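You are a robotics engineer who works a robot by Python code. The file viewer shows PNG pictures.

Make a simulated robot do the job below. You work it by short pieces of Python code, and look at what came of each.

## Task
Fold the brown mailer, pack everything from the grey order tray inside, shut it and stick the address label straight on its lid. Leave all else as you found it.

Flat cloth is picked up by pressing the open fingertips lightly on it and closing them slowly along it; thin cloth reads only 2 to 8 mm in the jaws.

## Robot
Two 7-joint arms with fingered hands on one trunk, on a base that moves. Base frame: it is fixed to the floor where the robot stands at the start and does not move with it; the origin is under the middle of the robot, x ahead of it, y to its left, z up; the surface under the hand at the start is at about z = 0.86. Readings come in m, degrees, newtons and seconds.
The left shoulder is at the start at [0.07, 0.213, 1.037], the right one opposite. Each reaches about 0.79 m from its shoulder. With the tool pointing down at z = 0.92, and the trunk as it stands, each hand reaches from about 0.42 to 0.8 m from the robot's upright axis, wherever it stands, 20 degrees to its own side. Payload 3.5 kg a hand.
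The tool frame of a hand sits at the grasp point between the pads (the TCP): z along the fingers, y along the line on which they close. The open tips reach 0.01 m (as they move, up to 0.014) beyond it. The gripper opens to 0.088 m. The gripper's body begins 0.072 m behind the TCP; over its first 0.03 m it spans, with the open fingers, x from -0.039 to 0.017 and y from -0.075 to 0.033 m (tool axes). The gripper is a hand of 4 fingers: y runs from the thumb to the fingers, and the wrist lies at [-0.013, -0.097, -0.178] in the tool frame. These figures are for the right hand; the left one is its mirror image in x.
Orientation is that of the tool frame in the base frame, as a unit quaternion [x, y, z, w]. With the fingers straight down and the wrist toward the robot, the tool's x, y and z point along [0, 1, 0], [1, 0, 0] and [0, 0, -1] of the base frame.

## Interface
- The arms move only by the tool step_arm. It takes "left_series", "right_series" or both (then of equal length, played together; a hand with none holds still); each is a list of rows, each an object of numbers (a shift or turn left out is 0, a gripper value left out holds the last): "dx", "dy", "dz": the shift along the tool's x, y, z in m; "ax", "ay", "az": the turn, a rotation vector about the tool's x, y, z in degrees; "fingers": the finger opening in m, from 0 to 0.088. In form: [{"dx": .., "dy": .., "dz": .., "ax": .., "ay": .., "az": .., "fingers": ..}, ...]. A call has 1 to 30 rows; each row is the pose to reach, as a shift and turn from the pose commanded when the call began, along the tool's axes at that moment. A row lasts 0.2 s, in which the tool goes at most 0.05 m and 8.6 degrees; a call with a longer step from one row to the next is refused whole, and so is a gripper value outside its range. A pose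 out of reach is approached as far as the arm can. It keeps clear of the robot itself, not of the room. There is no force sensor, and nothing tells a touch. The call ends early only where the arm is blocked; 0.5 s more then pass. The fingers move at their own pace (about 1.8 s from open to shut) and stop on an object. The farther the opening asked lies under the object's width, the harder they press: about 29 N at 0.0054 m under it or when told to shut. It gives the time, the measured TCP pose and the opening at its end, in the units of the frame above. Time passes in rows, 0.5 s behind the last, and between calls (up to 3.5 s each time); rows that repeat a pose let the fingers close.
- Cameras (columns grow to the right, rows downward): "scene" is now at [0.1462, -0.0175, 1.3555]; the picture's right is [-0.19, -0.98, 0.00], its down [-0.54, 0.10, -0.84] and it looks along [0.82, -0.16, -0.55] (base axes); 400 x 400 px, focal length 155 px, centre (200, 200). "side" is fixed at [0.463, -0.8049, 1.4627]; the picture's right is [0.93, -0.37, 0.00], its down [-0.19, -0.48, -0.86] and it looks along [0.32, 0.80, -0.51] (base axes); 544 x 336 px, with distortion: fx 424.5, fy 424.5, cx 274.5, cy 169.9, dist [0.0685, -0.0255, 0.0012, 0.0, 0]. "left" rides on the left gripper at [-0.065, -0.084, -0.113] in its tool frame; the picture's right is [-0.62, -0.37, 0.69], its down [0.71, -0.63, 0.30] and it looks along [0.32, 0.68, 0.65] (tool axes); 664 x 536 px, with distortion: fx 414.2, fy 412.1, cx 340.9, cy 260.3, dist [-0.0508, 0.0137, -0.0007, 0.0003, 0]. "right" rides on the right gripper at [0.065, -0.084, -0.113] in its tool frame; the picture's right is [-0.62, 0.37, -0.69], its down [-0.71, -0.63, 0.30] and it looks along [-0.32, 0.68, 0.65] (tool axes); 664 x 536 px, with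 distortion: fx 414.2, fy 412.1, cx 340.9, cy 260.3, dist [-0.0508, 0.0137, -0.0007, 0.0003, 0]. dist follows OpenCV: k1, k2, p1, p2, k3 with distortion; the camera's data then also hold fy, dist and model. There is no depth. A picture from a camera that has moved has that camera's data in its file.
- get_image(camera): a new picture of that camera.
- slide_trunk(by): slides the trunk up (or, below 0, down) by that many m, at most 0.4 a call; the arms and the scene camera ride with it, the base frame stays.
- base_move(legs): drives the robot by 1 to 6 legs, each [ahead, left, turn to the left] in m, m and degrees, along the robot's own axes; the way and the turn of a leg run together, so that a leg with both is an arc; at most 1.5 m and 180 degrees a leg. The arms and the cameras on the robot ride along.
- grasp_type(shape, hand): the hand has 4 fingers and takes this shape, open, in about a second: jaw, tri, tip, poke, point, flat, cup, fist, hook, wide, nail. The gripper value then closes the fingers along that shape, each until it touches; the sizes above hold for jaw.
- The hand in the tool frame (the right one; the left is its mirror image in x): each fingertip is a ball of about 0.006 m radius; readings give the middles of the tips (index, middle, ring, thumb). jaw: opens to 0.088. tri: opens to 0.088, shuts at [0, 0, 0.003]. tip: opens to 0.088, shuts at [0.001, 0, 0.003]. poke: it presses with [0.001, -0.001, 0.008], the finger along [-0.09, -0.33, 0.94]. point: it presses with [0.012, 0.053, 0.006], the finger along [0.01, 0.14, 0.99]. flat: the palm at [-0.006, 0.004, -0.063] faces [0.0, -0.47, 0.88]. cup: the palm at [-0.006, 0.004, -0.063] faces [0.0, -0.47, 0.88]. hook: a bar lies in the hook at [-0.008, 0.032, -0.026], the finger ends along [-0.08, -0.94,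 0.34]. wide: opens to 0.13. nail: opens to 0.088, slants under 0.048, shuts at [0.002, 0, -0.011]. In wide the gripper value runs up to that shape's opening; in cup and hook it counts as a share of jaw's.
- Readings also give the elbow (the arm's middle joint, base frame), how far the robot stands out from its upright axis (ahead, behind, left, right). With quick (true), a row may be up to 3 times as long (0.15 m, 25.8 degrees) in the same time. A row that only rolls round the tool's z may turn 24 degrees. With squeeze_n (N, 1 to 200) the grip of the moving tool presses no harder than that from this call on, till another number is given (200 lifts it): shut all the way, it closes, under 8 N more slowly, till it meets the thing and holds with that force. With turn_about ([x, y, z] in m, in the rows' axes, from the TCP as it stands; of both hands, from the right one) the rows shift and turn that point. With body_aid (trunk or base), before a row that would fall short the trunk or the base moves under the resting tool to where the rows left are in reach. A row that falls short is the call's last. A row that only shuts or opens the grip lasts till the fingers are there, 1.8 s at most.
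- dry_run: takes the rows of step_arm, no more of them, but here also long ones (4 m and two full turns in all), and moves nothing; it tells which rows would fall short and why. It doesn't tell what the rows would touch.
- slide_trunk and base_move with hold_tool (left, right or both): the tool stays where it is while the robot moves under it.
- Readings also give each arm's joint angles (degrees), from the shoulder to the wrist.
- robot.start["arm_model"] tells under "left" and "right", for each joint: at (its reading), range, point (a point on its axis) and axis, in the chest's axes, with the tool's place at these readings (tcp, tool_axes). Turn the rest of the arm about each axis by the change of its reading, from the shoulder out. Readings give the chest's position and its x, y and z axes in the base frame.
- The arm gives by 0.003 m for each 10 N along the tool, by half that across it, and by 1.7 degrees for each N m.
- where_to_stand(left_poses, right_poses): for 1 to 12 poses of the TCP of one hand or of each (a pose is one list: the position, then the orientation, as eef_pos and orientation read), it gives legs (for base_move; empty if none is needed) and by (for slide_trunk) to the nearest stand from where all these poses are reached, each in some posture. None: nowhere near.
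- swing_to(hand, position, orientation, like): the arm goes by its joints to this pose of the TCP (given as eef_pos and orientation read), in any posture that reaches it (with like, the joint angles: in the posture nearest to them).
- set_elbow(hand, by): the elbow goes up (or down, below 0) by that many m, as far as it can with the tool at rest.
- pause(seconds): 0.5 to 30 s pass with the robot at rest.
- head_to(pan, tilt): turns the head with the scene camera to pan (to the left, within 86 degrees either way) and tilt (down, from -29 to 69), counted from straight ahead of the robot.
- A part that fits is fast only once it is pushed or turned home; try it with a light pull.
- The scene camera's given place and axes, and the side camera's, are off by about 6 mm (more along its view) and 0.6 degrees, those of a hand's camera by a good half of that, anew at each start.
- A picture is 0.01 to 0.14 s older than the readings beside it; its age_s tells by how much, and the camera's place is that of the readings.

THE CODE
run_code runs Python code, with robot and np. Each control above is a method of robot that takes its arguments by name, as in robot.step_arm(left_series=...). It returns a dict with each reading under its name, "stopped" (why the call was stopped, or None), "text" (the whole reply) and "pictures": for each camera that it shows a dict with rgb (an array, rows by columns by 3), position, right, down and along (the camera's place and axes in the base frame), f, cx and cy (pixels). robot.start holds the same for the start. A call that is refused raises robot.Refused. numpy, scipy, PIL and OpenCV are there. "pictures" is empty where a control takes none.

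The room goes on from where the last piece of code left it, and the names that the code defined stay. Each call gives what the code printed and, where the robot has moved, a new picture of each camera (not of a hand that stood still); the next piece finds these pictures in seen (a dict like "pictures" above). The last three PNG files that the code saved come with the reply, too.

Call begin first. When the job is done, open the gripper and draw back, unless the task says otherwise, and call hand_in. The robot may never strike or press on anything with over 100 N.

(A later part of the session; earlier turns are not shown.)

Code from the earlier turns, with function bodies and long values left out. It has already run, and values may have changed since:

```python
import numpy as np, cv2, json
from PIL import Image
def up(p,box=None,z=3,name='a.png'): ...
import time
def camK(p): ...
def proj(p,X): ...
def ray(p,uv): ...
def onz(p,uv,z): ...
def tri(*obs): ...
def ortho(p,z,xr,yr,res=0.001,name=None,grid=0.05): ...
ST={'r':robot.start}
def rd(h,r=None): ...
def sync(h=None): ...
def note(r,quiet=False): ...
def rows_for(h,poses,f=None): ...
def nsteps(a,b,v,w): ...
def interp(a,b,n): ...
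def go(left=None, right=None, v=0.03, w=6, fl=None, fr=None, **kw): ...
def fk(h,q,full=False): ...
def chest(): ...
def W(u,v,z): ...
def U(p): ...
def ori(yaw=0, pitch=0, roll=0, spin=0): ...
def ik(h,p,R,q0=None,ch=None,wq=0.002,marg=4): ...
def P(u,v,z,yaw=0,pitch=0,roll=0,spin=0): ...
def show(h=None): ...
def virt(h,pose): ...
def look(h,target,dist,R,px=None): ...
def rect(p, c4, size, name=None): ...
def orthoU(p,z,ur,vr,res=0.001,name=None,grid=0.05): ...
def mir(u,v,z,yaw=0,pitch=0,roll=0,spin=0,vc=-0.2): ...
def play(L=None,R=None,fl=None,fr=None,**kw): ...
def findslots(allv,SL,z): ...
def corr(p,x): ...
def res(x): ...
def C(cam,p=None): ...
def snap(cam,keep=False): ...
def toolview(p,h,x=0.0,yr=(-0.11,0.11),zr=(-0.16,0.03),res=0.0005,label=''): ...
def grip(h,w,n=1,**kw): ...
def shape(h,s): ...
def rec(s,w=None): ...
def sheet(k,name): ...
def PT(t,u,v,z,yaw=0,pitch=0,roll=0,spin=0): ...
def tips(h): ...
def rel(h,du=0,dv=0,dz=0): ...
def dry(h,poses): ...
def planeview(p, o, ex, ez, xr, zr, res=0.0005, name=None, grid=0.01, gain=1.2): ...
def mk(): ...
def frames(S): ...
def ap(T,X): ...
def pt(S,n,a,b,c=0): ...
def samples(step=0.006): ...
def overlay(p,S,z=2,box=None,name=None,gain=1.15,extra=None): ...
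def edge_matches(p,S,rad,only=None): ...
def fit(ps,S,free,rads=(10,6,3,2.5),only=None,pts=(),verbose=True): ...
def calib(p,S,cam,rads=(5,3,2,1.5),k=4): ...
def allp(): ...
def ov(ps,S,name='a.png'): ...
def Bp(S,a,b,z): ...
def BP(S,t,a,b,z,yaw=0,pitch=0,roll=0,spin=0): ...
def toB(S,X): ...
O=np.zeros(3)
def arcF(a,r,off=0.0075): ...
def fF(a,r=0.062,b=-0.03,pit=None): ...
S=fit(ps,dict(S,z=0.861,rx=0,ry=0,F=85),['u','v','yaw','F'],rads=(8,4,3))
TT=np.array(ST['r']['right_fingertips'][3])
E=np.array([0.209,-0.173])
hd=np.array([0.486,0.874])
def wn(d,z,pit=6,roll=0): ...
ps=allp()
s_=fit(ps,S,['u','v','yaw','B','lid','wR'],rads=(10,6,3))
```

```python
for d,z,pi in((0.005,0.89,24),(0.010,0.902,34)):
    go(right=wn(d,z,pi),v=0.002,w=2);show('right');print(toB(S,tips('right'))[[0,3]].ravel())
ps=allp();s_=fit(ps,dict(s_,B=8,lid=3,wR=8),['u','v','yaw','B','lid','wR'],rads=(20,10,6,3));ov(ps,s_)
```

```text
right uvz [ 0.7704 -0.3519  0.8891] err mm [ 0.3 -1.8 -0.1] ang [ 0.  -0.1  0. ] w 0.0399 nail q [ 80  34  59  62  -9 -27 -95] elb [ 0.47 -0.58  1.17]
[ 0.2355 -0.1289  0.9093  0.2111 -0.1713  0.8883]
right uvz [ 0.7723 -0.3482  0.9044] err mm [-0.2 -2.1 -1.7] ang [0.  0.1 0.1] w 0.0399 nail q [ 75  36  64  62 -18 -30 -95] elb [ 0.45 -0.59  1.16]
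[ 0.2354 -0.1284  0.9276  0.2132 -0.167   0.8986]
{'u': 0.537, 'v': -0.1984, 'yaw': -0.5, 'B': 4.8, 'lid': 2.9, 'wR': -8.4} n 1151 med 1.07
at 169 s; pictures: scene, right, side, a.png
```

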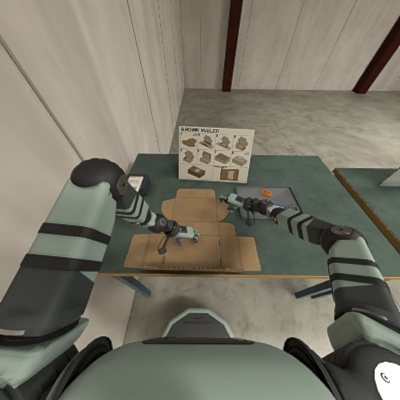

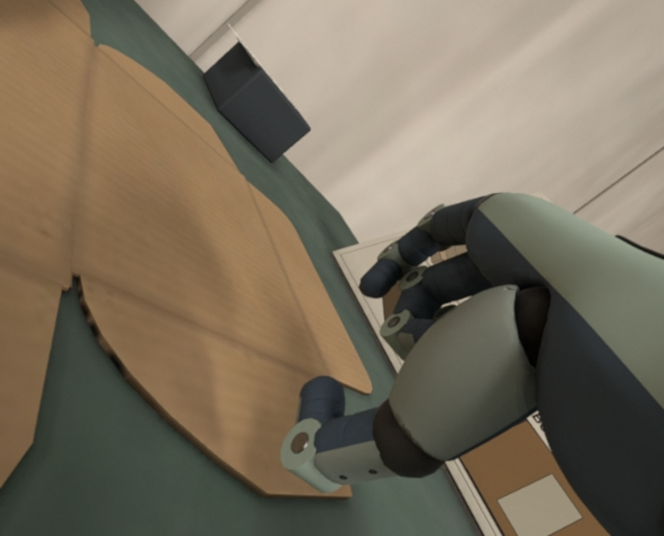

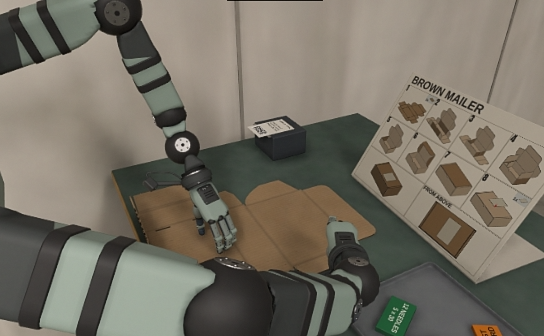

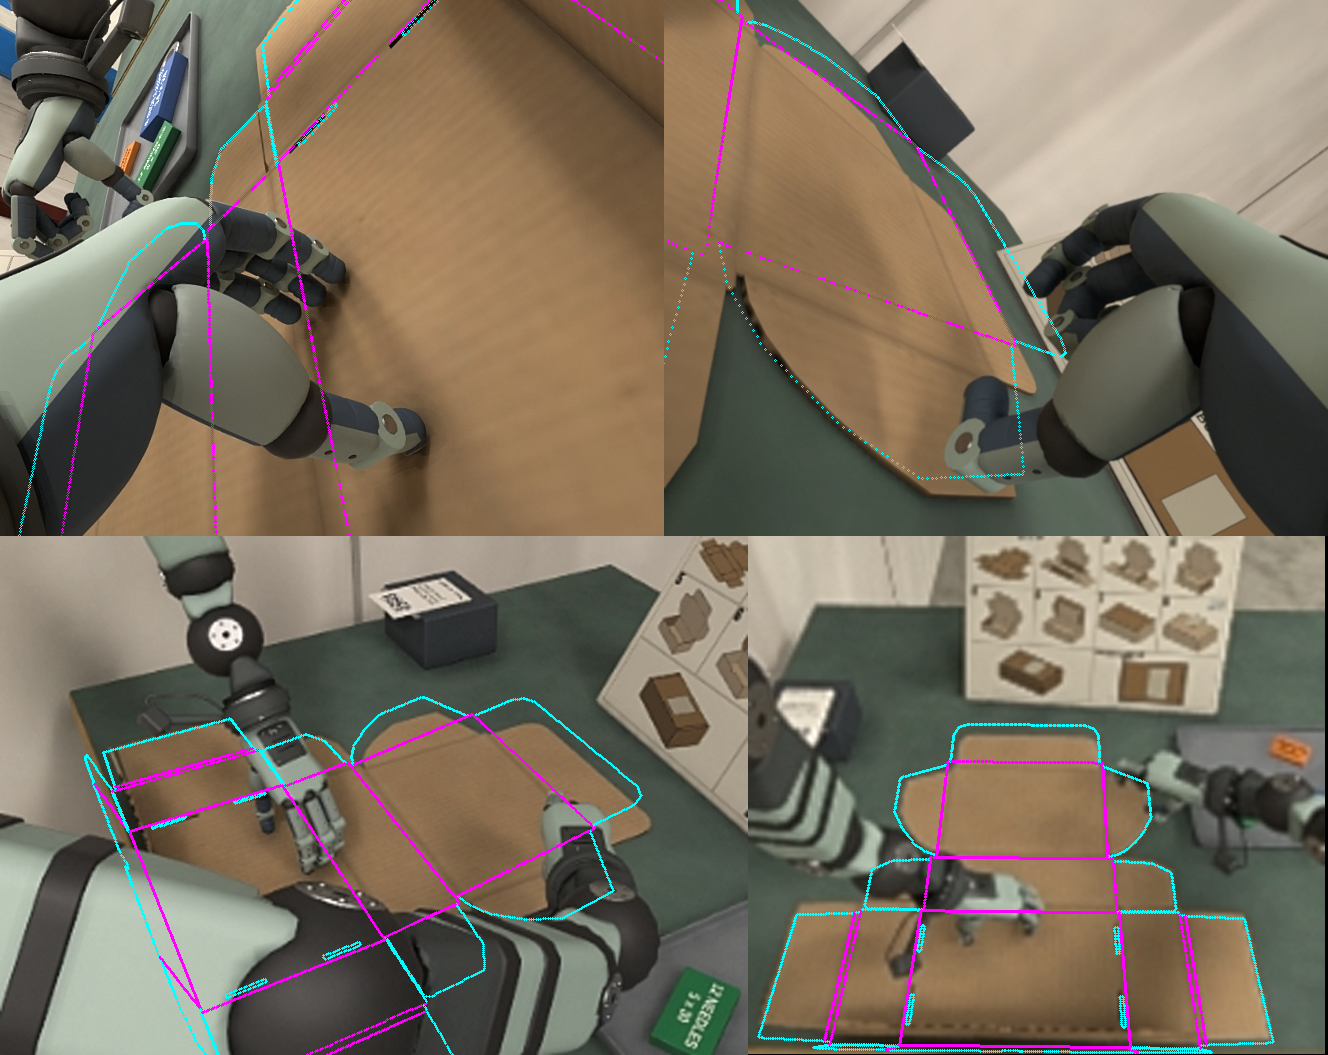

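```python
go(right=BP(S,TT,0.19,-0.23,0.93,61,15))
S.update(u=0.5485,v=-0.1975,yaw=-1.9,F=85)
ps=allp();S=fit(ps,S,['u','v','yaw','F','wR'],rads=(6,4,3));ov(ps,S)
for b,pit,roll in((0.08,0,0),(0.08,-15,0),(0.08,-15,-25),(0.05,-20,-20),(0.09,0,-30)):
    q=BP(S,O,-0.083,b,0.915,0,pit,roll);print(b,pit,roll,ik('left',*q));dry('left',[BP(S,O,0,0.06,0.99,-50),BP(S,O,-0.083,b,0.97,0,pit,roll),q,BP(S,O,-0.097,b,0.913,0,pit+10,roll)])
```

```text
{'u': 0.5479, 'v': -0.1988, 'yaw': -1.1, 'F': 72.5, 'wR': -0.5} n 1236 med 0.6
0.08 0 0 (array([104.0972,   0.    ,  47.9624, 140.    ,  80.    ,  44.0635,  52.858 ]), np.float64(0.018798845917546343), np.float64(2.9051158343915993), array([ 0.5053, -0.0358,  1.2887]))
left hand would fall short: row 2, 3, 4 (row 2: joint 4 at its end (1 is at the shoulder); short by 0.049 m and 28.0 degrees; the last pose is in reach with the trunk moved by -0.35 m; with body_aid the robot looks for a place from which the rows are in reach)
left fingertips at the last pose, as now bent (base frame): [[0.499, -0.066, 0.915], [0.498, -0.052, 0.915], [0.496, -0.038, 0.918], [0.427, -0.068, 0.904]]
0.08 -15 0 (array([124.1522,   0.    ,  33.0493, 139.8861,  37.2056,  29.5759,  27.3668]), np.float64(9.966959264180574e-05), np.float64(0.053918564591695195), array([ 0.4722, -0.0301,  1.3812]))
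left hand would fall short: row 2, 4 (row 2: joint 4 at its end (1 is at the shoulder); short by 0.014 m and 7.0 degrees; the last pose is in reach with the trunk moved by -0.3 m; with body_aid the robot looks for a place from which the rows are in reach)
left fingertips at the last pose, as now bent (base frame): [[0.499, -0.066, 0.906], [0.498, -0.052, 0.906], [0.497, -0.038, 0.909], [0.426, -0.068, 0.913]]
0.08 -15 -25 (array([120.6847,   0.    , -10.1748, 140.    , -41.9488,  33.8459, -19.3101]), np.float64(0.0006577719072117098), np.float64(0.14483292890228727), array([ 0.4827, -0.0092,  1.3617]))
left hand would fall short: row 2, 4 (row 2: joint 4 at its end (1 is at the shoulder); short by 0.017 m and 10.0 degrees; the last pose is in reach with the trunk moved by -0.35 m; with body_aid the robot looks for a place from which the rows are in reach)
left fingertips at the last pose, as now bent (base frame): [[0.499, -0.068, 0.909], [0.498, -0.056, 0.903], [0.497, -0.042, 0.899], [0.426, -0.067, 0.913]]
0.05 -20 -20 (array([126.2417,   0.    ,   8.2606, 137.6337, -13.3508,  29.0793,   1.1094]), np.float64(4.1407486541470766e-05), np.float64(0.0244550653022178), array([ 0.4693, -0.0185,  1.387 ]))
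left hand would fall short: row 4 (row 4: joint 4 at its end (1 is at the shoulder); short by 0.004 m and 2.0 degrees; the last pose is in reach with the trunk moved by -0.3 m; with body_aid the robot looks for a place from which the rows are in reach)
left fingertips at the last pose, as now bent (base frame): [[0.501, -0.099, 0.905], [0.5, -0.086, 0.901], [0.499, -0.072, 0.898], [0.429, -0.096, 0.916]]
0.09 0 -30 (array([100.6345,  12.0053, -16.2972, 140.    , -80.    ,  42.4456, -60.1497]), np.float64(0.013619130047493606), np.float64(2.4207562622772767), array([0.5017, 0.0551, 1.2613]))
left hand would fall short: row 2, 3, 4 (row 2: joint 4 at its end (1 is at the shoulder); short by 0.043 m and 27.0 degrees; the last pose is in reach with the trunk moved by -0.4 m; with body_aid the robot looks for a place from which the rows are in reach)
left fingertips at the last pose, as now bent (base frame): [[0.498, -0.054, 0.917], [0.497, -0.042, 0.91], [0.495, -0.028, 0.906], [0.427, -0.062, 0.905]]
at 170 s; pictures: scene, right, side, a.png
```

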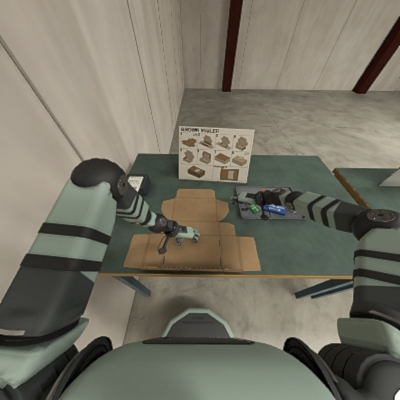

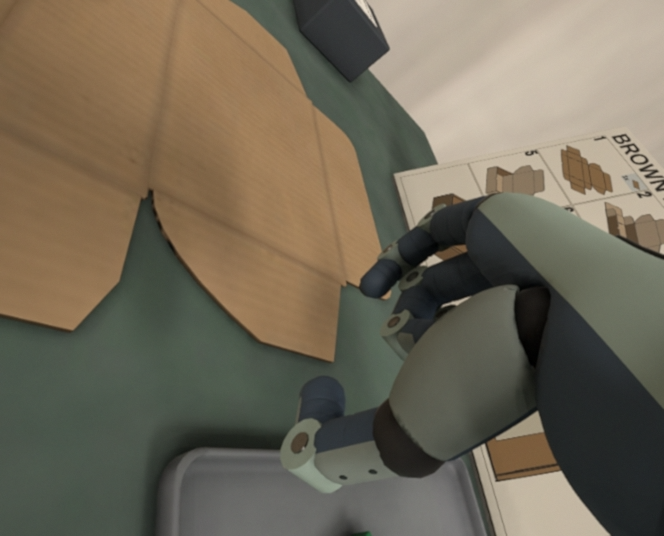

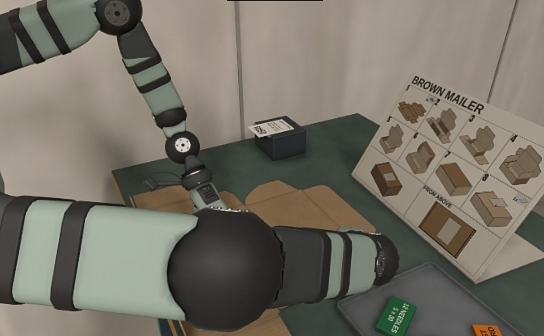

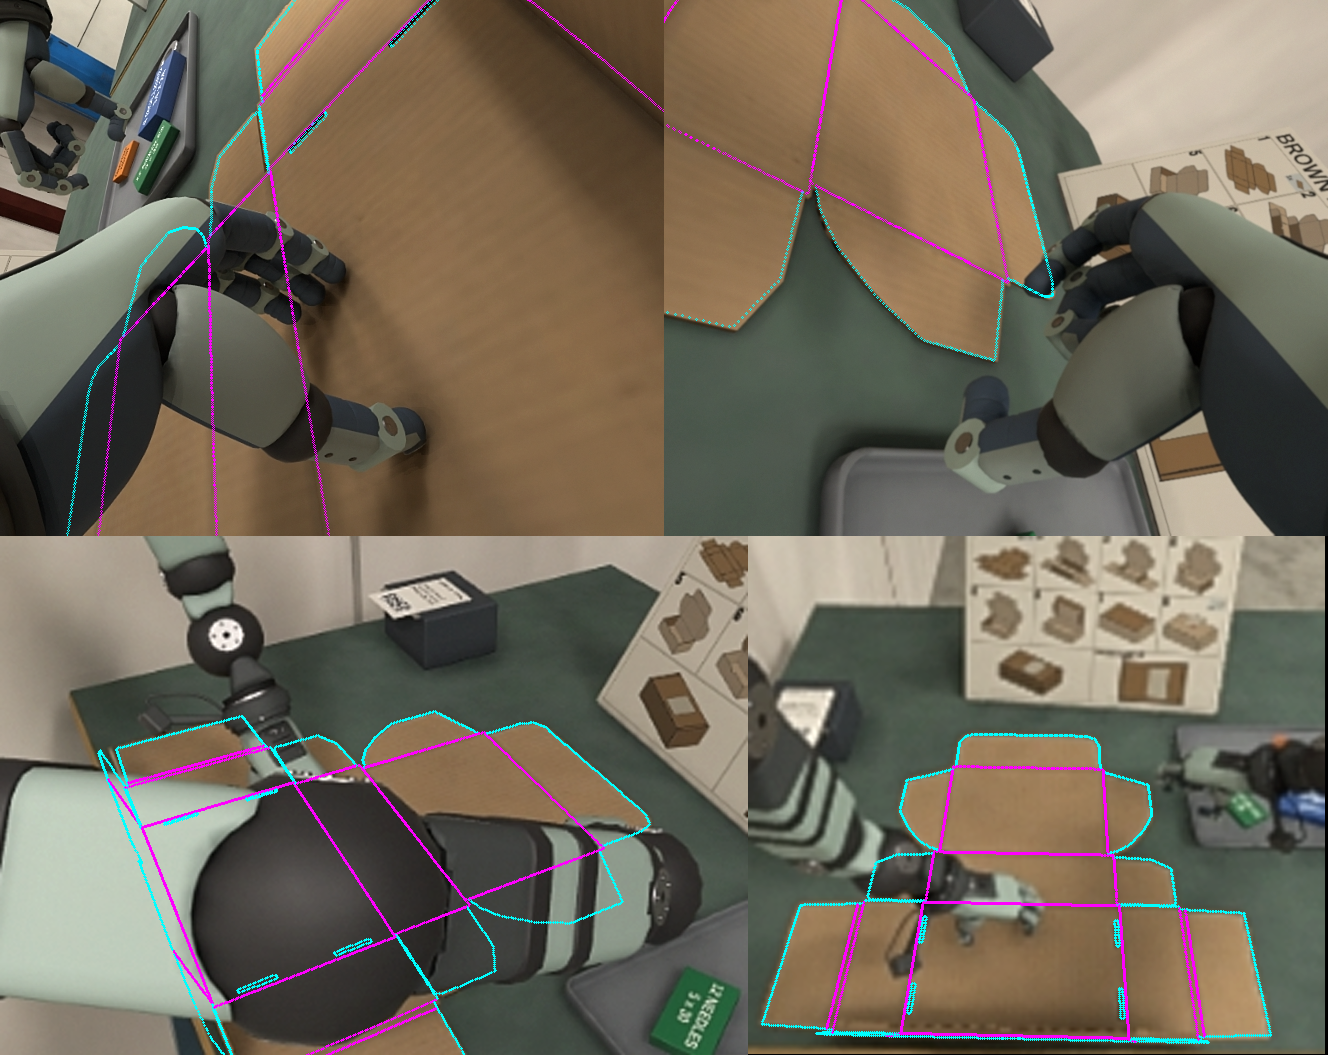

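```python
S.update(F=85,wR=0,yaw=-1.4)
go(left=rel('left',dz=0.03),v=0.01);go(left=BP(S,O,0.02,0.06,0.99,-55))
r=note(robot.base_move(legs=[[-0.03,0,18]],hold_tool='both'));note(robot.pause(seconds=1.5));sync();show();print(U(chest()[0]),r['robot x, y, heading'])
for b,pit,roll in((0.03,0,0),(0.03,-10,0),(0.06,-10,0)):
    q=BP(S,O,-0.083,b,0.915,0,pit,roll);print(b,pit,roll,ik('left',*q));dry('left',[BP(S,O,-0.083,b,0.97,0,pit,roll),q,BP(S,O,-0.097,b,0.913,0,pit+10,roll)])
```

```text
left uvz [ 0.5672 -0.1337  0.9892] err mm [0. 0. 0.] ang [0. 0. 0.] w 0.0612 jaw q [133 -16  12 102 -31  -5 -45] elb [ 0.36 -0.01  1.4 ]
right uvz [ 0.7493 -0.405   0.9229] err mm [0. 0. 0.] ang [0. 0. 0.] w 0.0399 nail q [102  68  43  82   2 -26 -99] elb [ 0.46 -0.62  1.24]
[ 0.1196 -0.2291  1.2315] [0.1413, -0.2138, 25.1]
0.03 0 0 (array([ 90.9089,   0.    ,  72.3951, 121.0933,  80.    ,  44.3293,  12.1345]), np.float64(0.0036641972806123143), np.float64(1.9079497193842885), array([0.4047, 0.0615, 1.2278]))
every row is in reach
left fingertips at the last pose, as now bent (base frame): [[0.504, -0.116, 0.917], [0.503, -0.102, 0.917], [0.501, -0.088, 0.92], [0.432, -0.118, 0.904]]
0.03 -10 0 (array([ 91.931 ,   0.    ,  75.5765, 115.2574,  78.3392,  31.2891,   5.3316]), np.float64(0.00022930852034974933), np.float64(0.1087771605809055), array([0.4048, 0.061 , 1.2346]))
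every row is in reach
left fingertips at the last pose, as now bent (base frame): [[0.504, -0.116, 0.91], [0.503, -0.102, 0.91], [0.502, -0.088, 0.913], [0.431, -0.118, 0.91]]
0.06 -10 0 (array([106.3623,   0.    ,  60.462 , 120.1929,  59.5384,  26.567 ,   6.788 ]), np.float64(0.00010282488640709057), np.float64(0.053577909355305535), array([0.3964, 0.0611, 1.3013]))
every row is in reach
left fingertips at the last pose, as now bent (base frame): [[0.501, -0.086, 0.91], [0.5, -0.072, 0.91], [0.499, -0.059, 0.913], [0.428, -0.088, 0.91]]
at 178 s; pictures: scene, right, left, side
```

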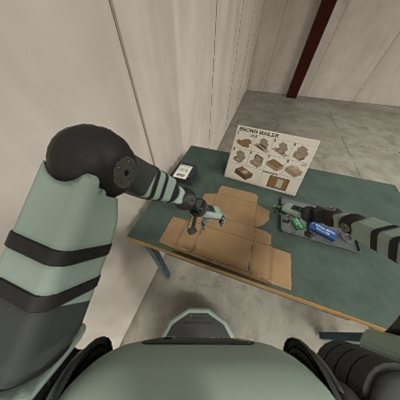

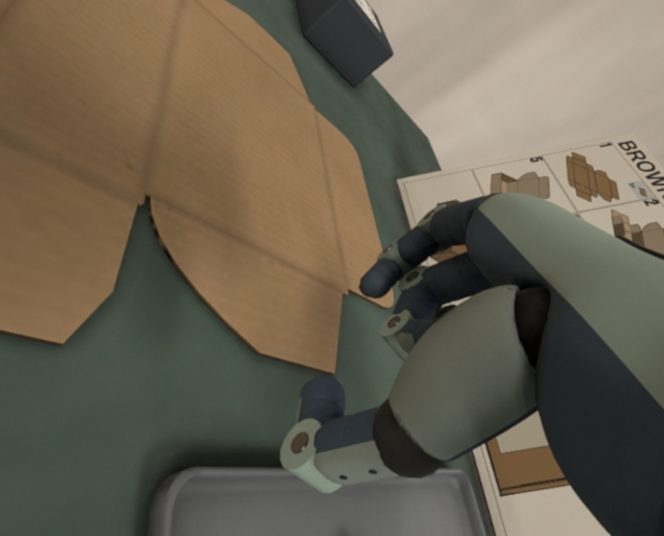

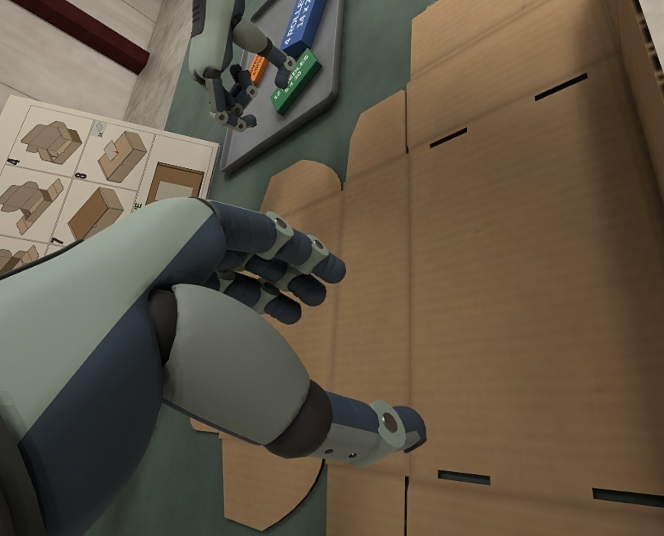

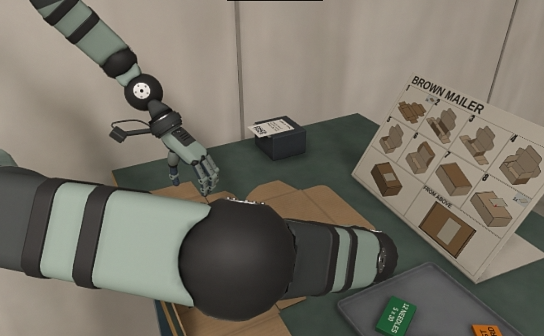

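```python
grip('left',0.045)
go(right=BP(S,TT,0.17,-0.25,0.96,61,12));shape('right','flat');print(ST['r']['right_fingertips'])
TM=np.array([-0.0094,0.0815,-0.0093])
go(left=BP(S,O,-0.083,0.03,0.97,0,0),right=BP(S,TM,0.228,-0.205,0.90,65,10));sync()
go(left=BP(S,O,-0.083,0.03,0.915,0,0),v=0.015);grip('left',0.0,squeeze_n=20)
go(left=BP(S,O,-0.083+0.023,0.03,1.015,0,-13),v=0.01);show()
ps=allp();s_=fit(ps,dict(S,z=0.861+0.083,ry=13,u=S['u']+0.01),['u','v','z','yaw','rx','ry','B','lid'],rads=(20,10,6,3));ov(ps,s_)
print(toB(S,pt(s_,'wR',0.245,-0.18)))
```

```text
[[0.0084, 0.0766, -0.0166], [-0.0095, 0.0873, -0.013], [-0.0268, 0.0738, -0.0123], [0.0424, 0.0433, -0.0376]]
left uvz [ 0.4874 -0.1673  1.013 ] err mm [-1.2  0.  -2. ] ang [-0.1 -0.2  0.3] w 0.0002 jaw q [124  -2  69 116  59   4   8] elb [0.36 0.04 1.38]
right uvz [ 0.7273 -0.4752  0.8768] err mm [-0.2  0.3  0. ] ang [0. 0. 0.] w 0.0001 flat q [  98   69   37   74    0  -35 -105] elb [ 0.45 -0.62  1.22]
{'u': 0.5566, 'v': -0.1953, 'z': 0.9381, 'yaw': -0.1, 'rx': 0.8, 'ry': 14.0, 'B': 1.1, 'lid': 2.4} n 1374 med 0.66
[ 0.2512 -0.1712  0.8833]
at 193 s; pictures: scene, right, left, side, a.png
```

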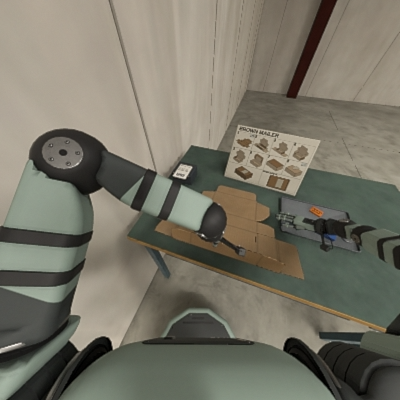

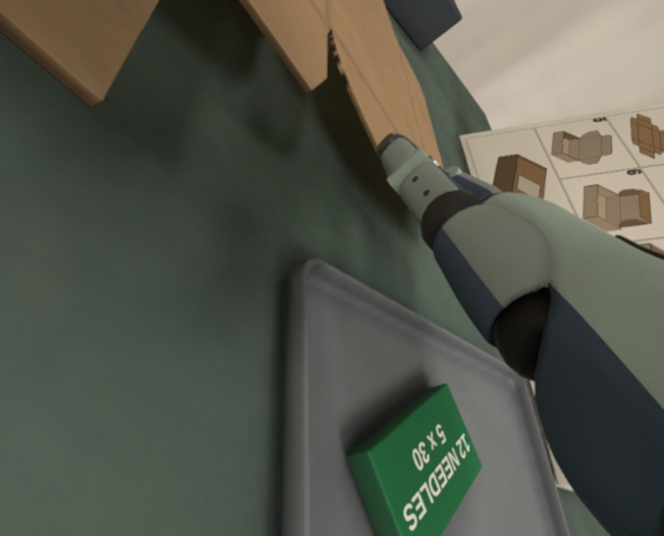

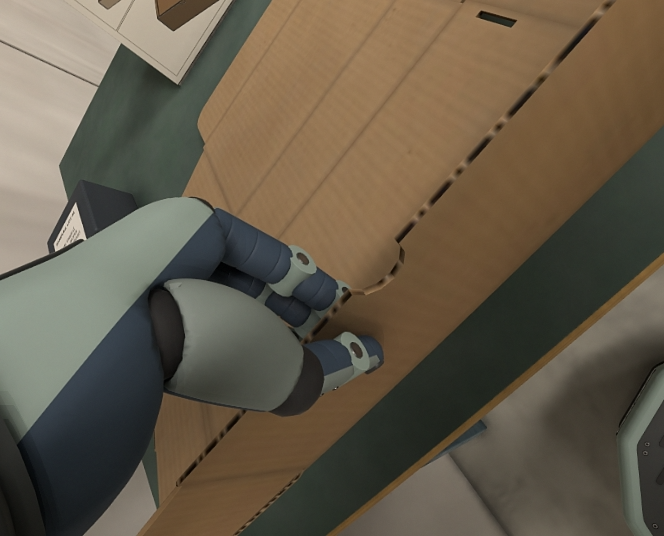

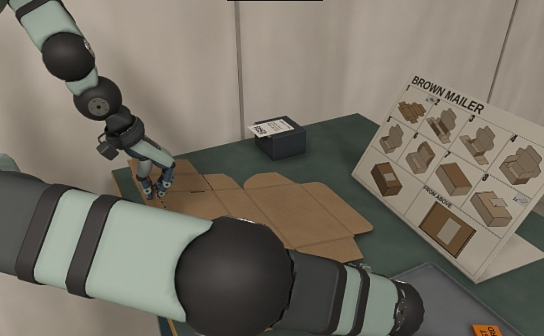

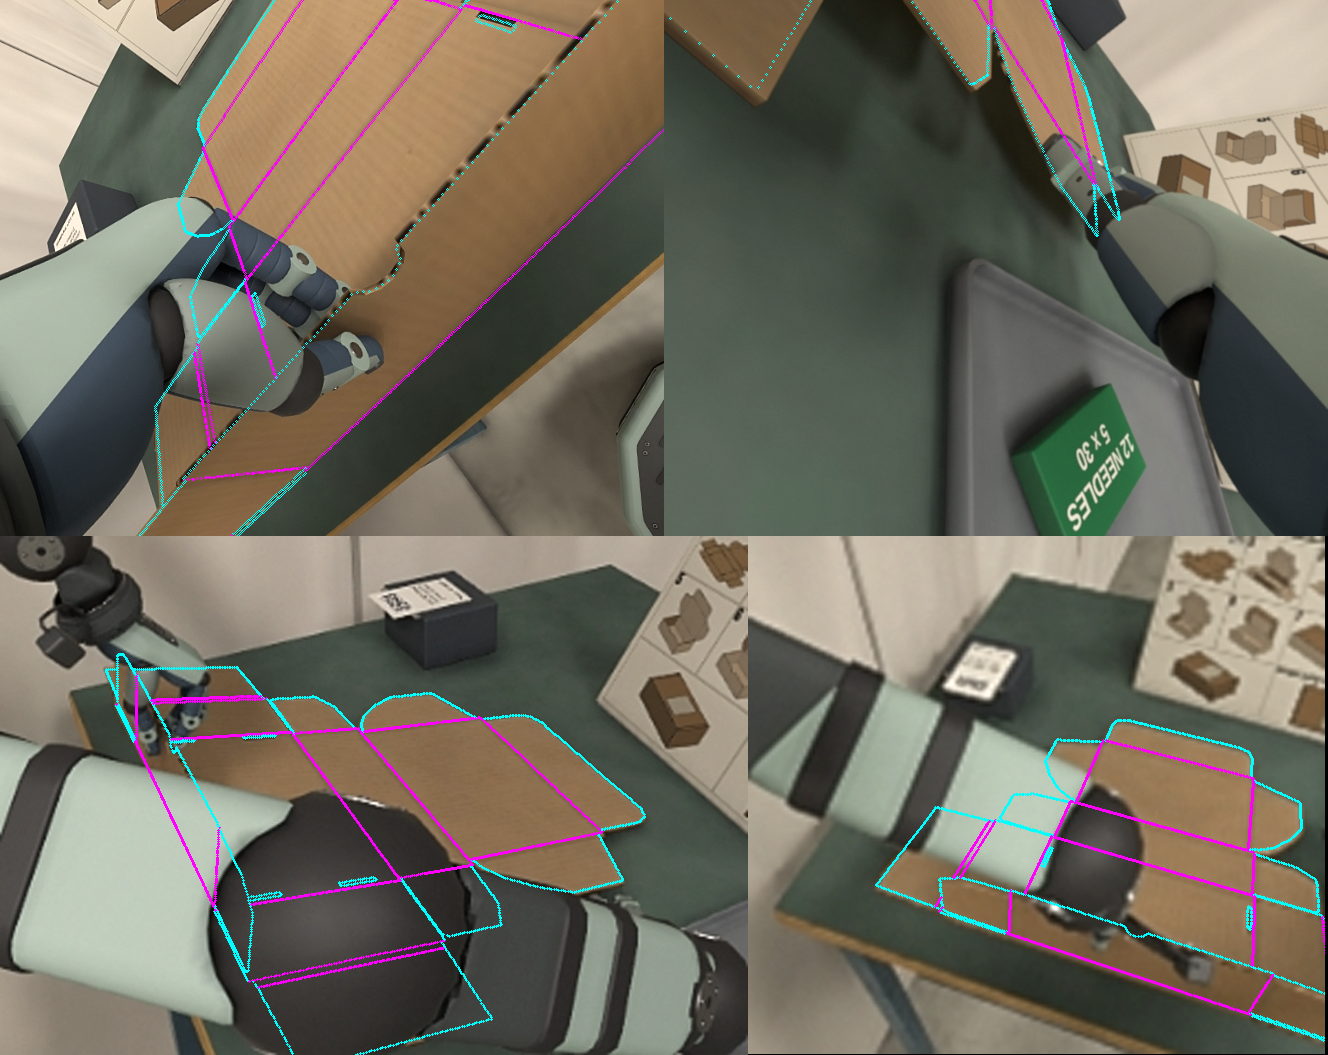

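```python
TM=np.array([-0.0095,0.0873,-0.013])
go(right=BP(S,TM,0.228,-0.195,0.8685,65,10),v=0.01);print(toB(S,tips('right')))
go(right=BP(S,TM,0.245,-0.148,0.8685,65,10),v=0.005);show('right');print(toB(S,tips('right')))
Image.fromarray(snap('right')['rgb']).save('b.png')
go(left=BP(S,O,-0.083,0.03,0.916,0,0),v=0.008);show()
ps=allp();s_=fit(ps,dict(S,B=5,lid=2,wR=3),['u','v','z','yaw','rx','ry','B','lid','wR'],rads=(20,10,6,3));ov(ps,s_)
```

```text
[[ 0.2075 -0.1957  0.8733]
 [ 0.228  -0.1971  0.868 ]
 [ 0.2424 -0.2106  0.8739]
 [ 0.1705 -0.219   0.8872]]
right uvz [ 0.7427 -0.4234  0.8407] err mm [-0.7  0.1  0.2] ang [-0.1  0.1  0. ] w 0.0001 flat q [ 88  60  42  69  -7 -31 -98] elb [ 0.48 -0.59  1.2 ]
[[ 0.2239 -0.1466  0.8738]
 [ 0.2443 -0.1479  0.8685]
 [ 0.2587 -0.1615  0.8744]
 [ 0.1868 -0.1698  0.8877]]
left uvz [ 0.465  -0.1652  0.9143] err mm [-0.7  1.5 -1.7] ang [-0.1  0.2  0.2] w 0.0009 jaw q [112 -14  56 123  61  36  26] elb [ 0.4  -0.01  1.32]
right uvz [ 0.7425 -0.4235  0.8406] err mm [-0.9 -0.   0.1] ang [-0.2  0.2  0. ] w 0.0001 flat q [ 87  59  42  69  -7 -31 -98] elb [ 0.49 -0.59  1.2 ]
{'u': 0.5342, 'v': -0.1903, 'z': 0.871, 'yaw': -1.0, 'rx': -0.7, 'ry': -1.3, 'B': 1.6, 'lid': 2.5, 'wR': 60.3} n 844 med 1.12
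at 200 s; pictures: scene, right, left, side, b.png, a.png
```

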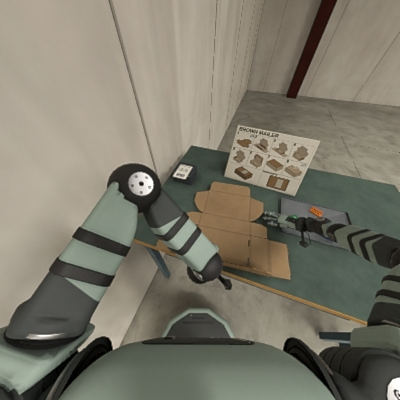

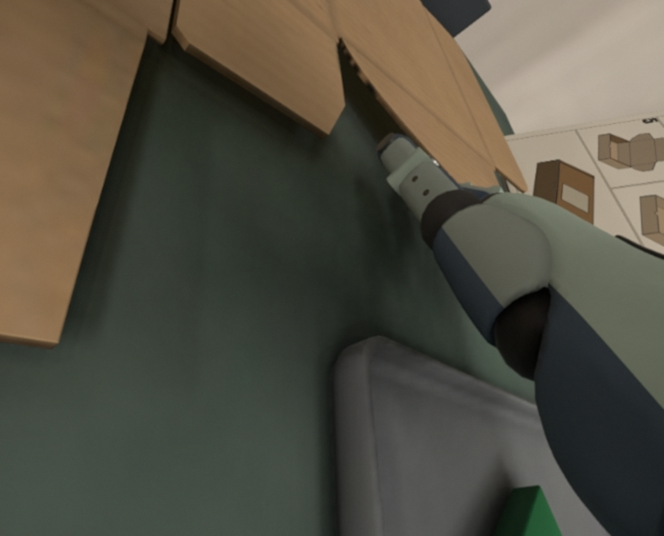

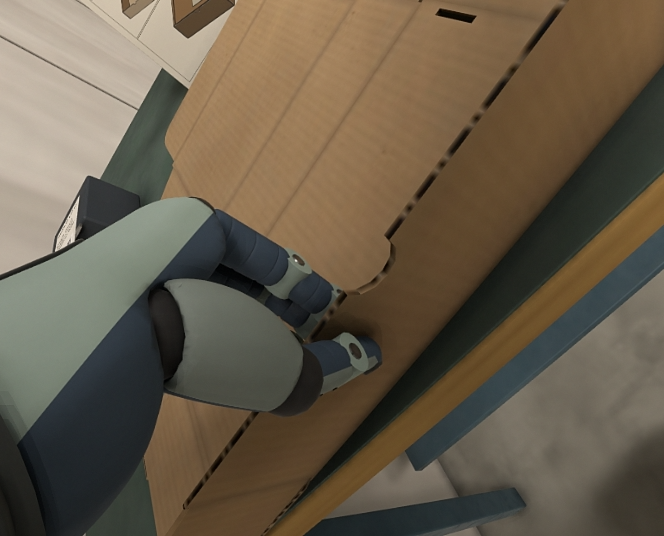

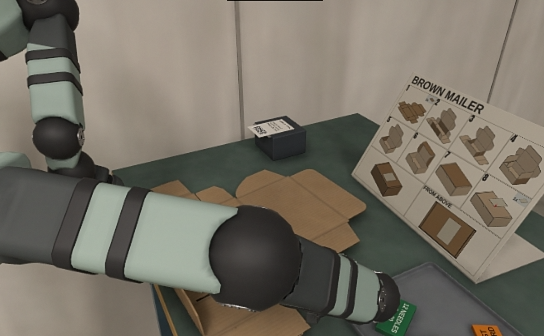

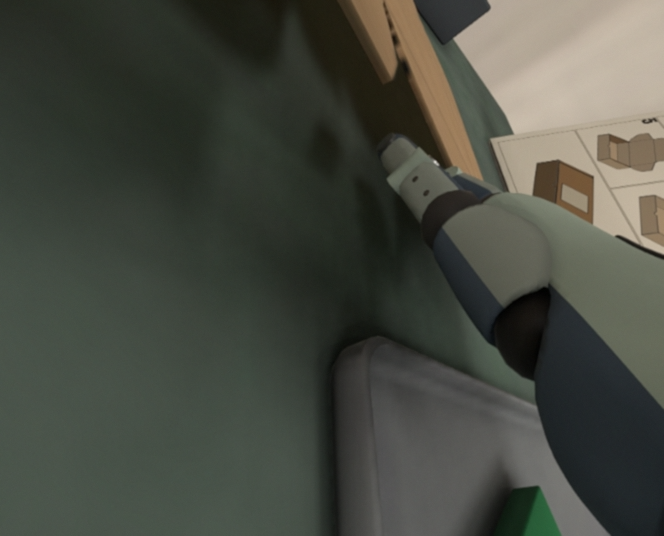

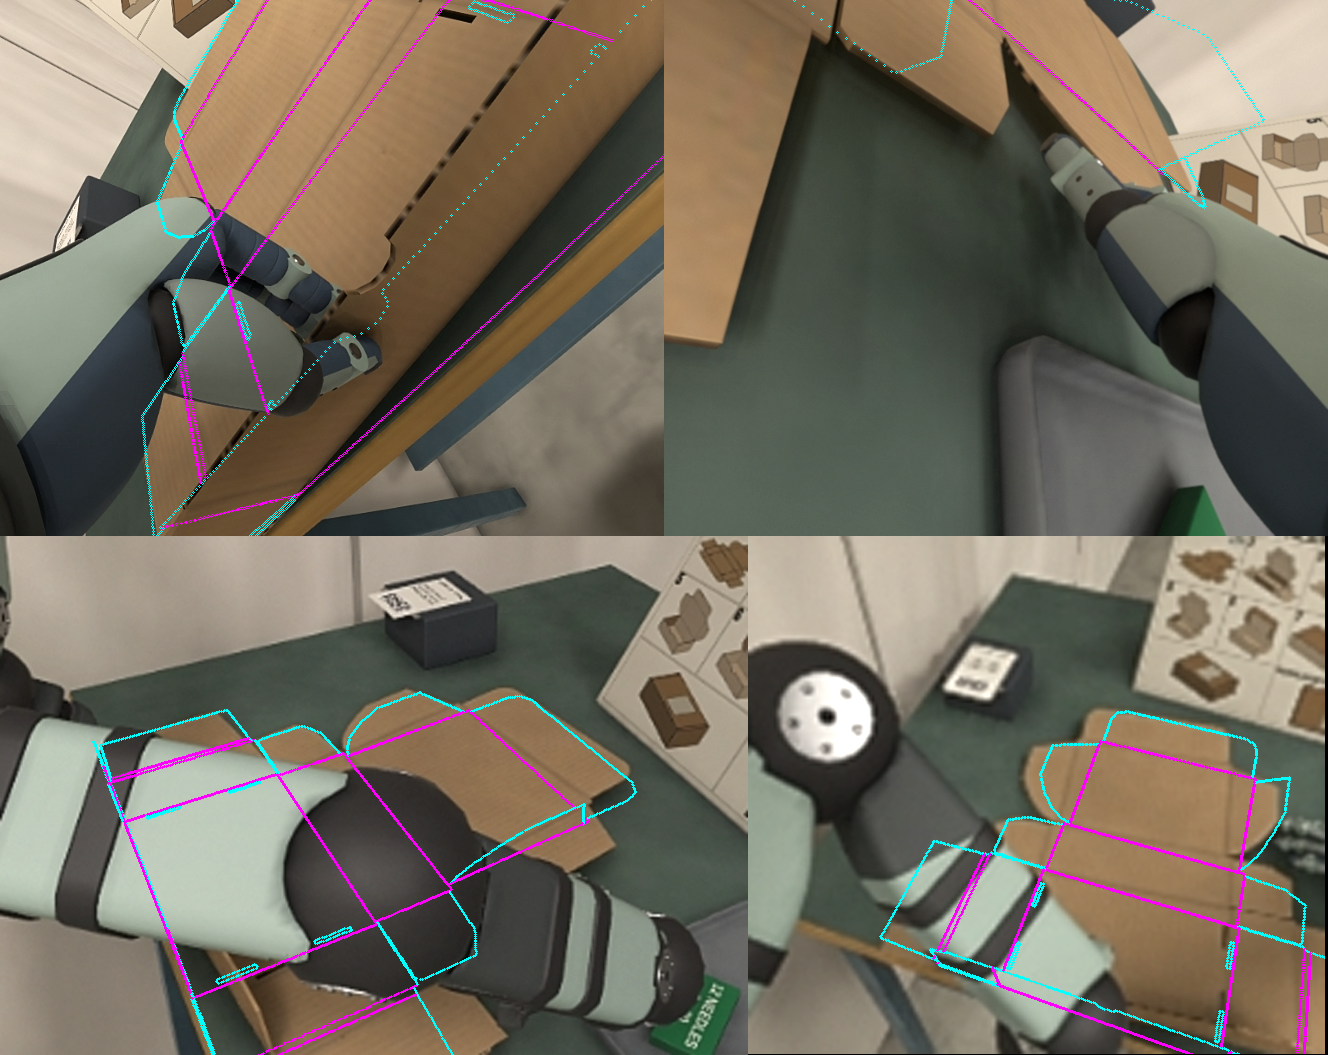

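```python
def score(ps,S,only=None):
    n=0;T=frames(S)
    for p in ps:
        M=edge_matches(p,S,2.0,only)
        n+=len(M)
    return n
def mfit(ps,S,free,starts,rads=(12,7,4,2.5),only=None):
    best=None
    for st in starts:
        s=fit(ps,dict(S,**st),free,rads,only,verbose=False);sc=score(ps,s,only)
        print(sc,{k:round(float(s[k]),4 if k in 'uvz' else 1) for k in free})
        if best is None or sc>best[0]: best=(sc,s)
    return best[1]
t0=time.time()
s_=mfit(ps,S,['u','v','z','yaw','rx','ry','F'],[dict(yaw=y,v=S['v']+0.08*np.radians(y+1.4),ry=-3,z=0.866,F=88) for y in(1,3,5)]);ov(ps,s_);print(time.time()-t0)
print(toB(s_,tips('right')),toB(s_,pt(s_,'wR',0.245,-0.18)))
```

```text
1203 {'u': 0.5517, 'v': -0.1902, 'z': 0.8656, 'yaw': 4.9, 'rx': -0.4, 'ry': -3.7, 'F': 87.7}
1207 {'u': 0.5518, 'v': -0.189, 'z': 0.8654, 'yaw': 4.8, 'rx': -0.6, 'ry': -3.7, 'F': 88.0}
1203 {'u': 0.5514, 'v': -0.1891, 'z': 0.866, 'yaw': 4.9, 'rx': -0.5, 'ry': -3.5, 'F': 87.6}
30.65922975540161
[[ 0.2002 -0.1813  0.8704]
 [ 0.2236 -0.1801  0.878 ]
 [ 0.2347 -0.198   0.8741]
 [ 0.1623 -0.1984  0.8875]] [ 0.2444 -0.18    0.8828]
at 200 s; pictures: a.png
```

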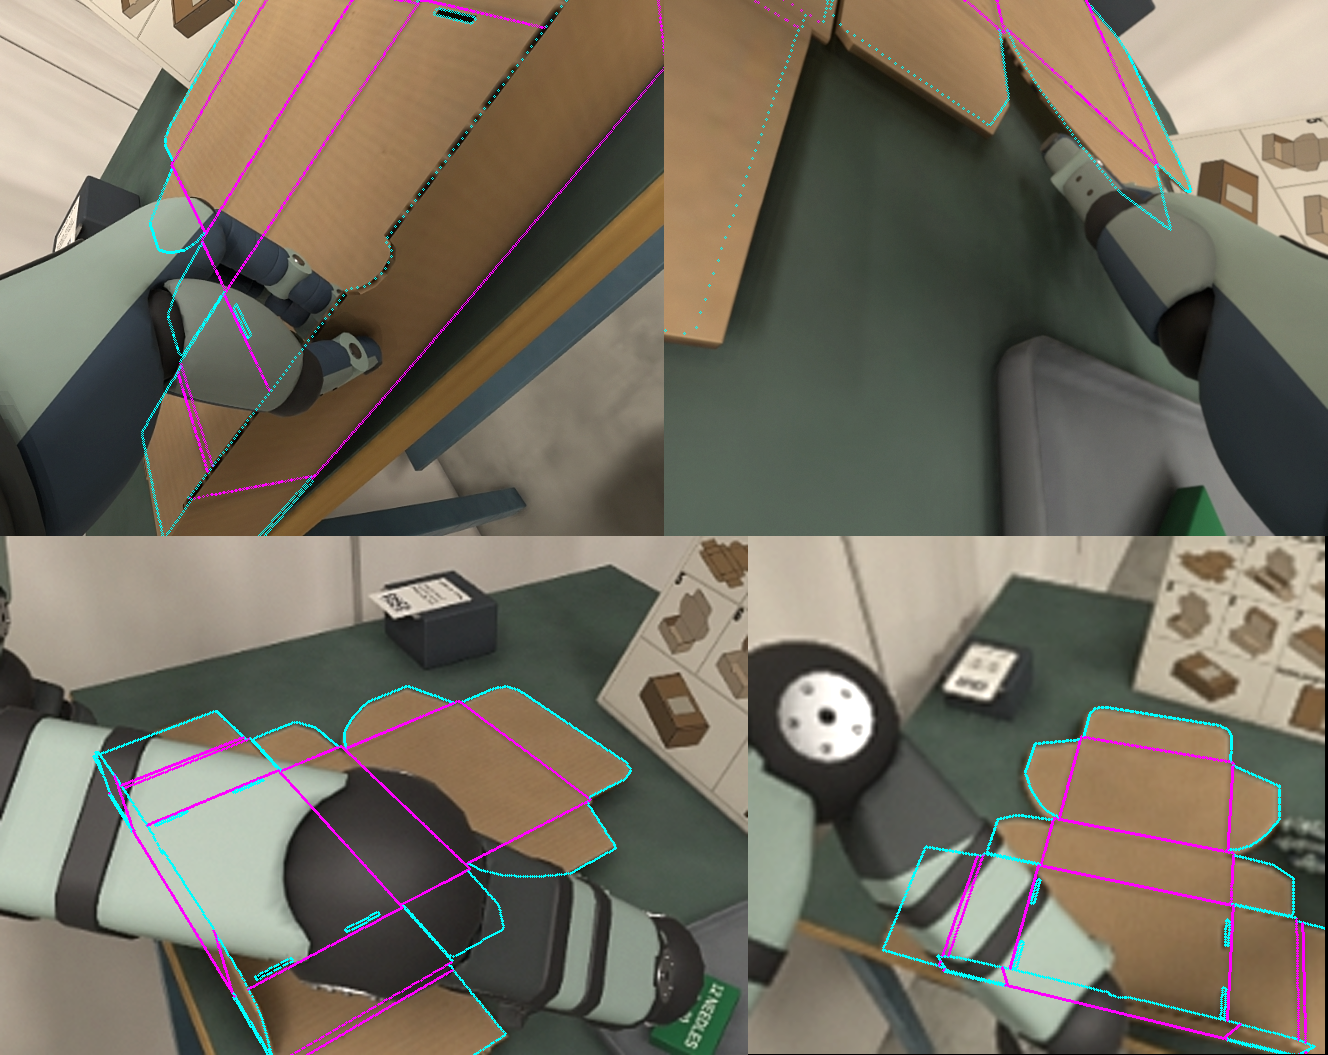

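```python
S=dict(s_)
go(left=rel('left',dz=-0.004),v=0.002)
go(right=[BP(S,TM,0.23,-0.168,0.869,62,10),BP(S,TM,0.238,-0.152,0.872,62,13)],v=0.003)
go(right=BP(S,TM,0.24,-0.145,0.897,62,25),left=rel('left',du=-0.004),v=0.004,w=2);show()
ps=allp();s_=fit(ps,dict(S,ry=-8,z=0.872,F=92),['u','v','z','yaw','rx','ry','F','B'],rads=(16,10,6,3));ov(ps,s_)
print(toB(s_,tips('right')),toB(s_,pt(s_,'wR',0.245,-0.18)))
```

```text
left uvz [ 0.4622 -0.1645  0.911 ] err mm [ 0.5  2.3 -1. ] ang [-0.2  0.   0.3] w 0.0003 jaw q [109 -13  57 123  64  38  26] elb [ 0.4  -0.01  1.31]
right uvz [ 0.7644 -0.3768  0.8486] err mm [-1.2  0.4  0.3] ang [-0.1  0.1 -0.1] w 0.0001 flat q [ 71  55  56  57 -24 -39 -93] elb [ 0.48 -0.57  1.15]
{'u': 0.5552, 'v': -0.1835, 'z': 0.8724, 'yaw': 7.2, 'rx': 0.3, 'ry': -7.8, 'F': 83.0, 'B': 2.9} n 1261 med 0.66
[[ 0.2076 -0.1579  0.8971]
 [ 0.2282 -0.1595  0.8988]
 [ 0.2411 -0.1755  0.9012]
 [ 0.1676 -0.1788  0.9042]] [ 0.2415 -0.18    0.913 ]
at 207 s; pictures: scene, right, side, a.png
```

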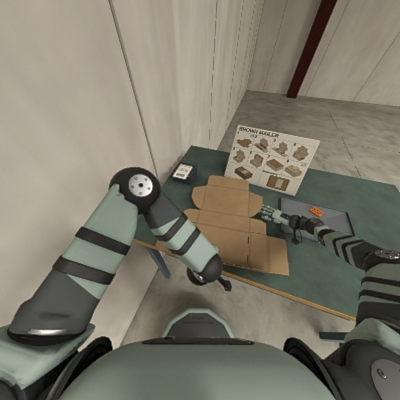

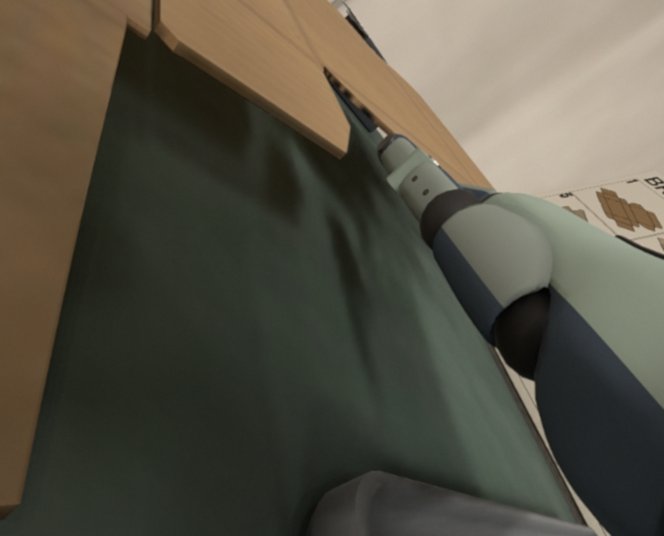

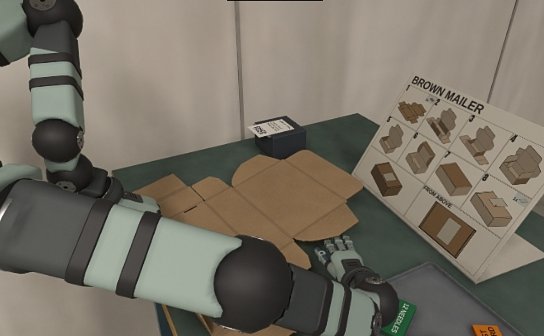

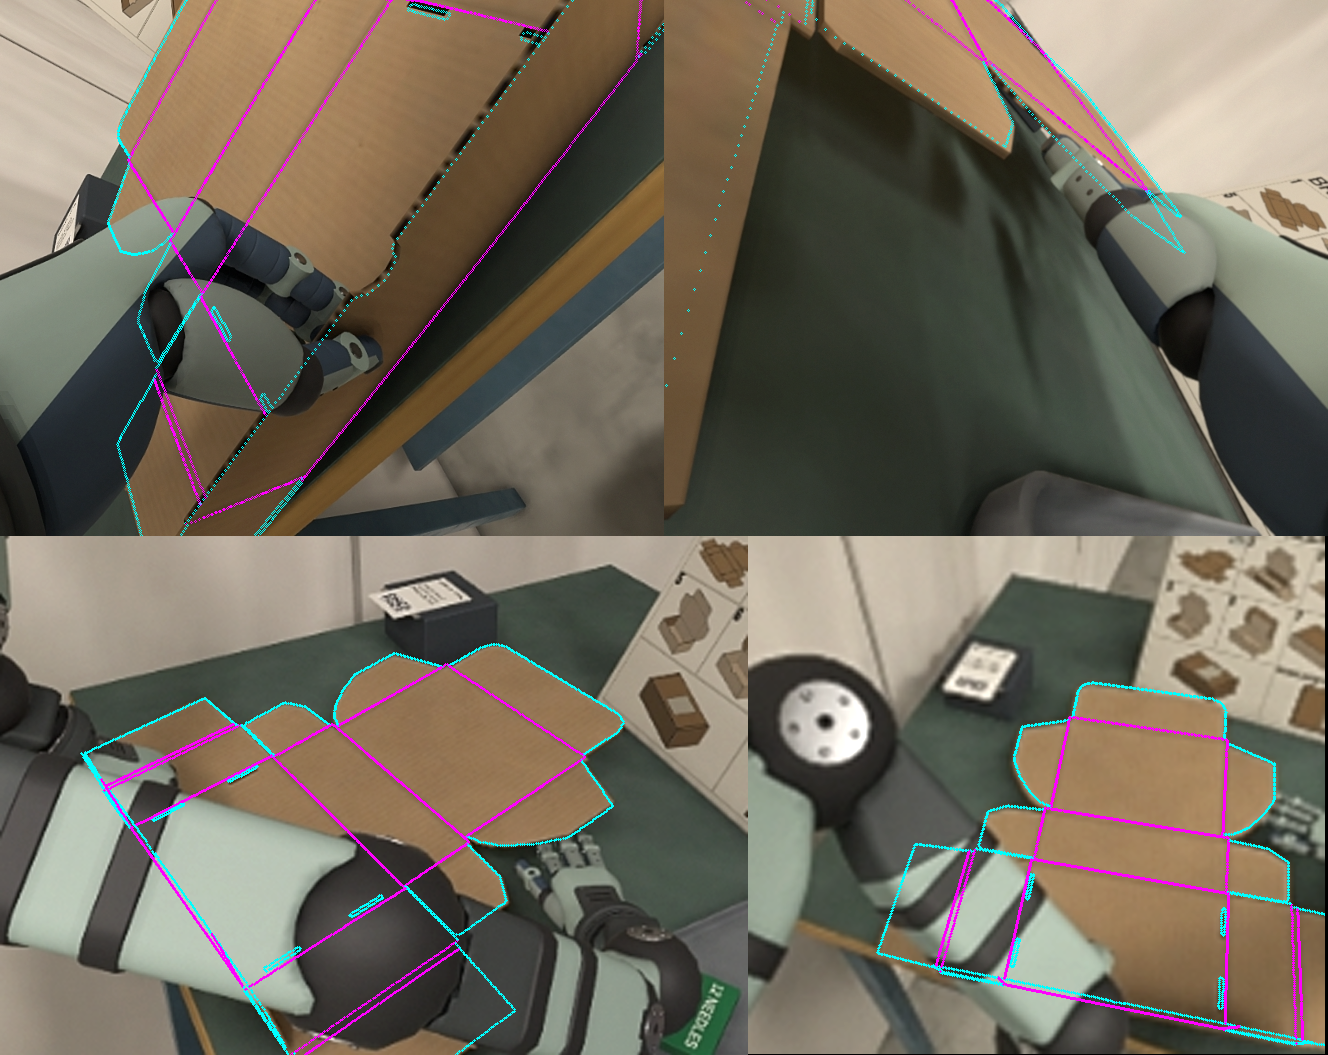

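```python
S=dict(s_)
go(right=BP(S,TM,0.236,-0.148,0.915,62,33),v=0.004,w=2)
grip('left',0.045);go(left=rel('left',dz=0.07),v=0.02);shape('left','flat');print(ST['r']['left_fingertips'])
ps=allp();s_=fit(ps,dict(S,ry=-10.5,z=0.876,F=85),['u','v','z','yaw','rx','ry','F','B'],rads=(16,10,6,3));ov(ps,s_)
print(toB(s_,tips('right')),toB(s_,pt(s_,'wR',0.245,-0.18)))
```

```text
[[-0.009, 0.0768, -0.0159], [0.0094, 0.0869, -0.0135], [0.0269, 0.0773, -0.0152], [-0.0401, 0.044, -0.0386]]
{'u': 0.5553, 'v': -0.1858, 'z': 0.8779, 'yaw': 8.3, 'rx': -1.1, 'ry': -8.1, 'F': 85.6, 'B': 6.5} n 1380 med 0.91
[[ 0.2107 -0.1482  0.9127]
 [ 0.2313 -0.1484  0.9183]
 [ 0.2442 -0.1646  0.9178]
 [ 0.1709 -0.1699  0.9151]] [ 0.2383 -0.1796  0.9345]
at 212 s; pictures: scene, right, left, side, a.png
```

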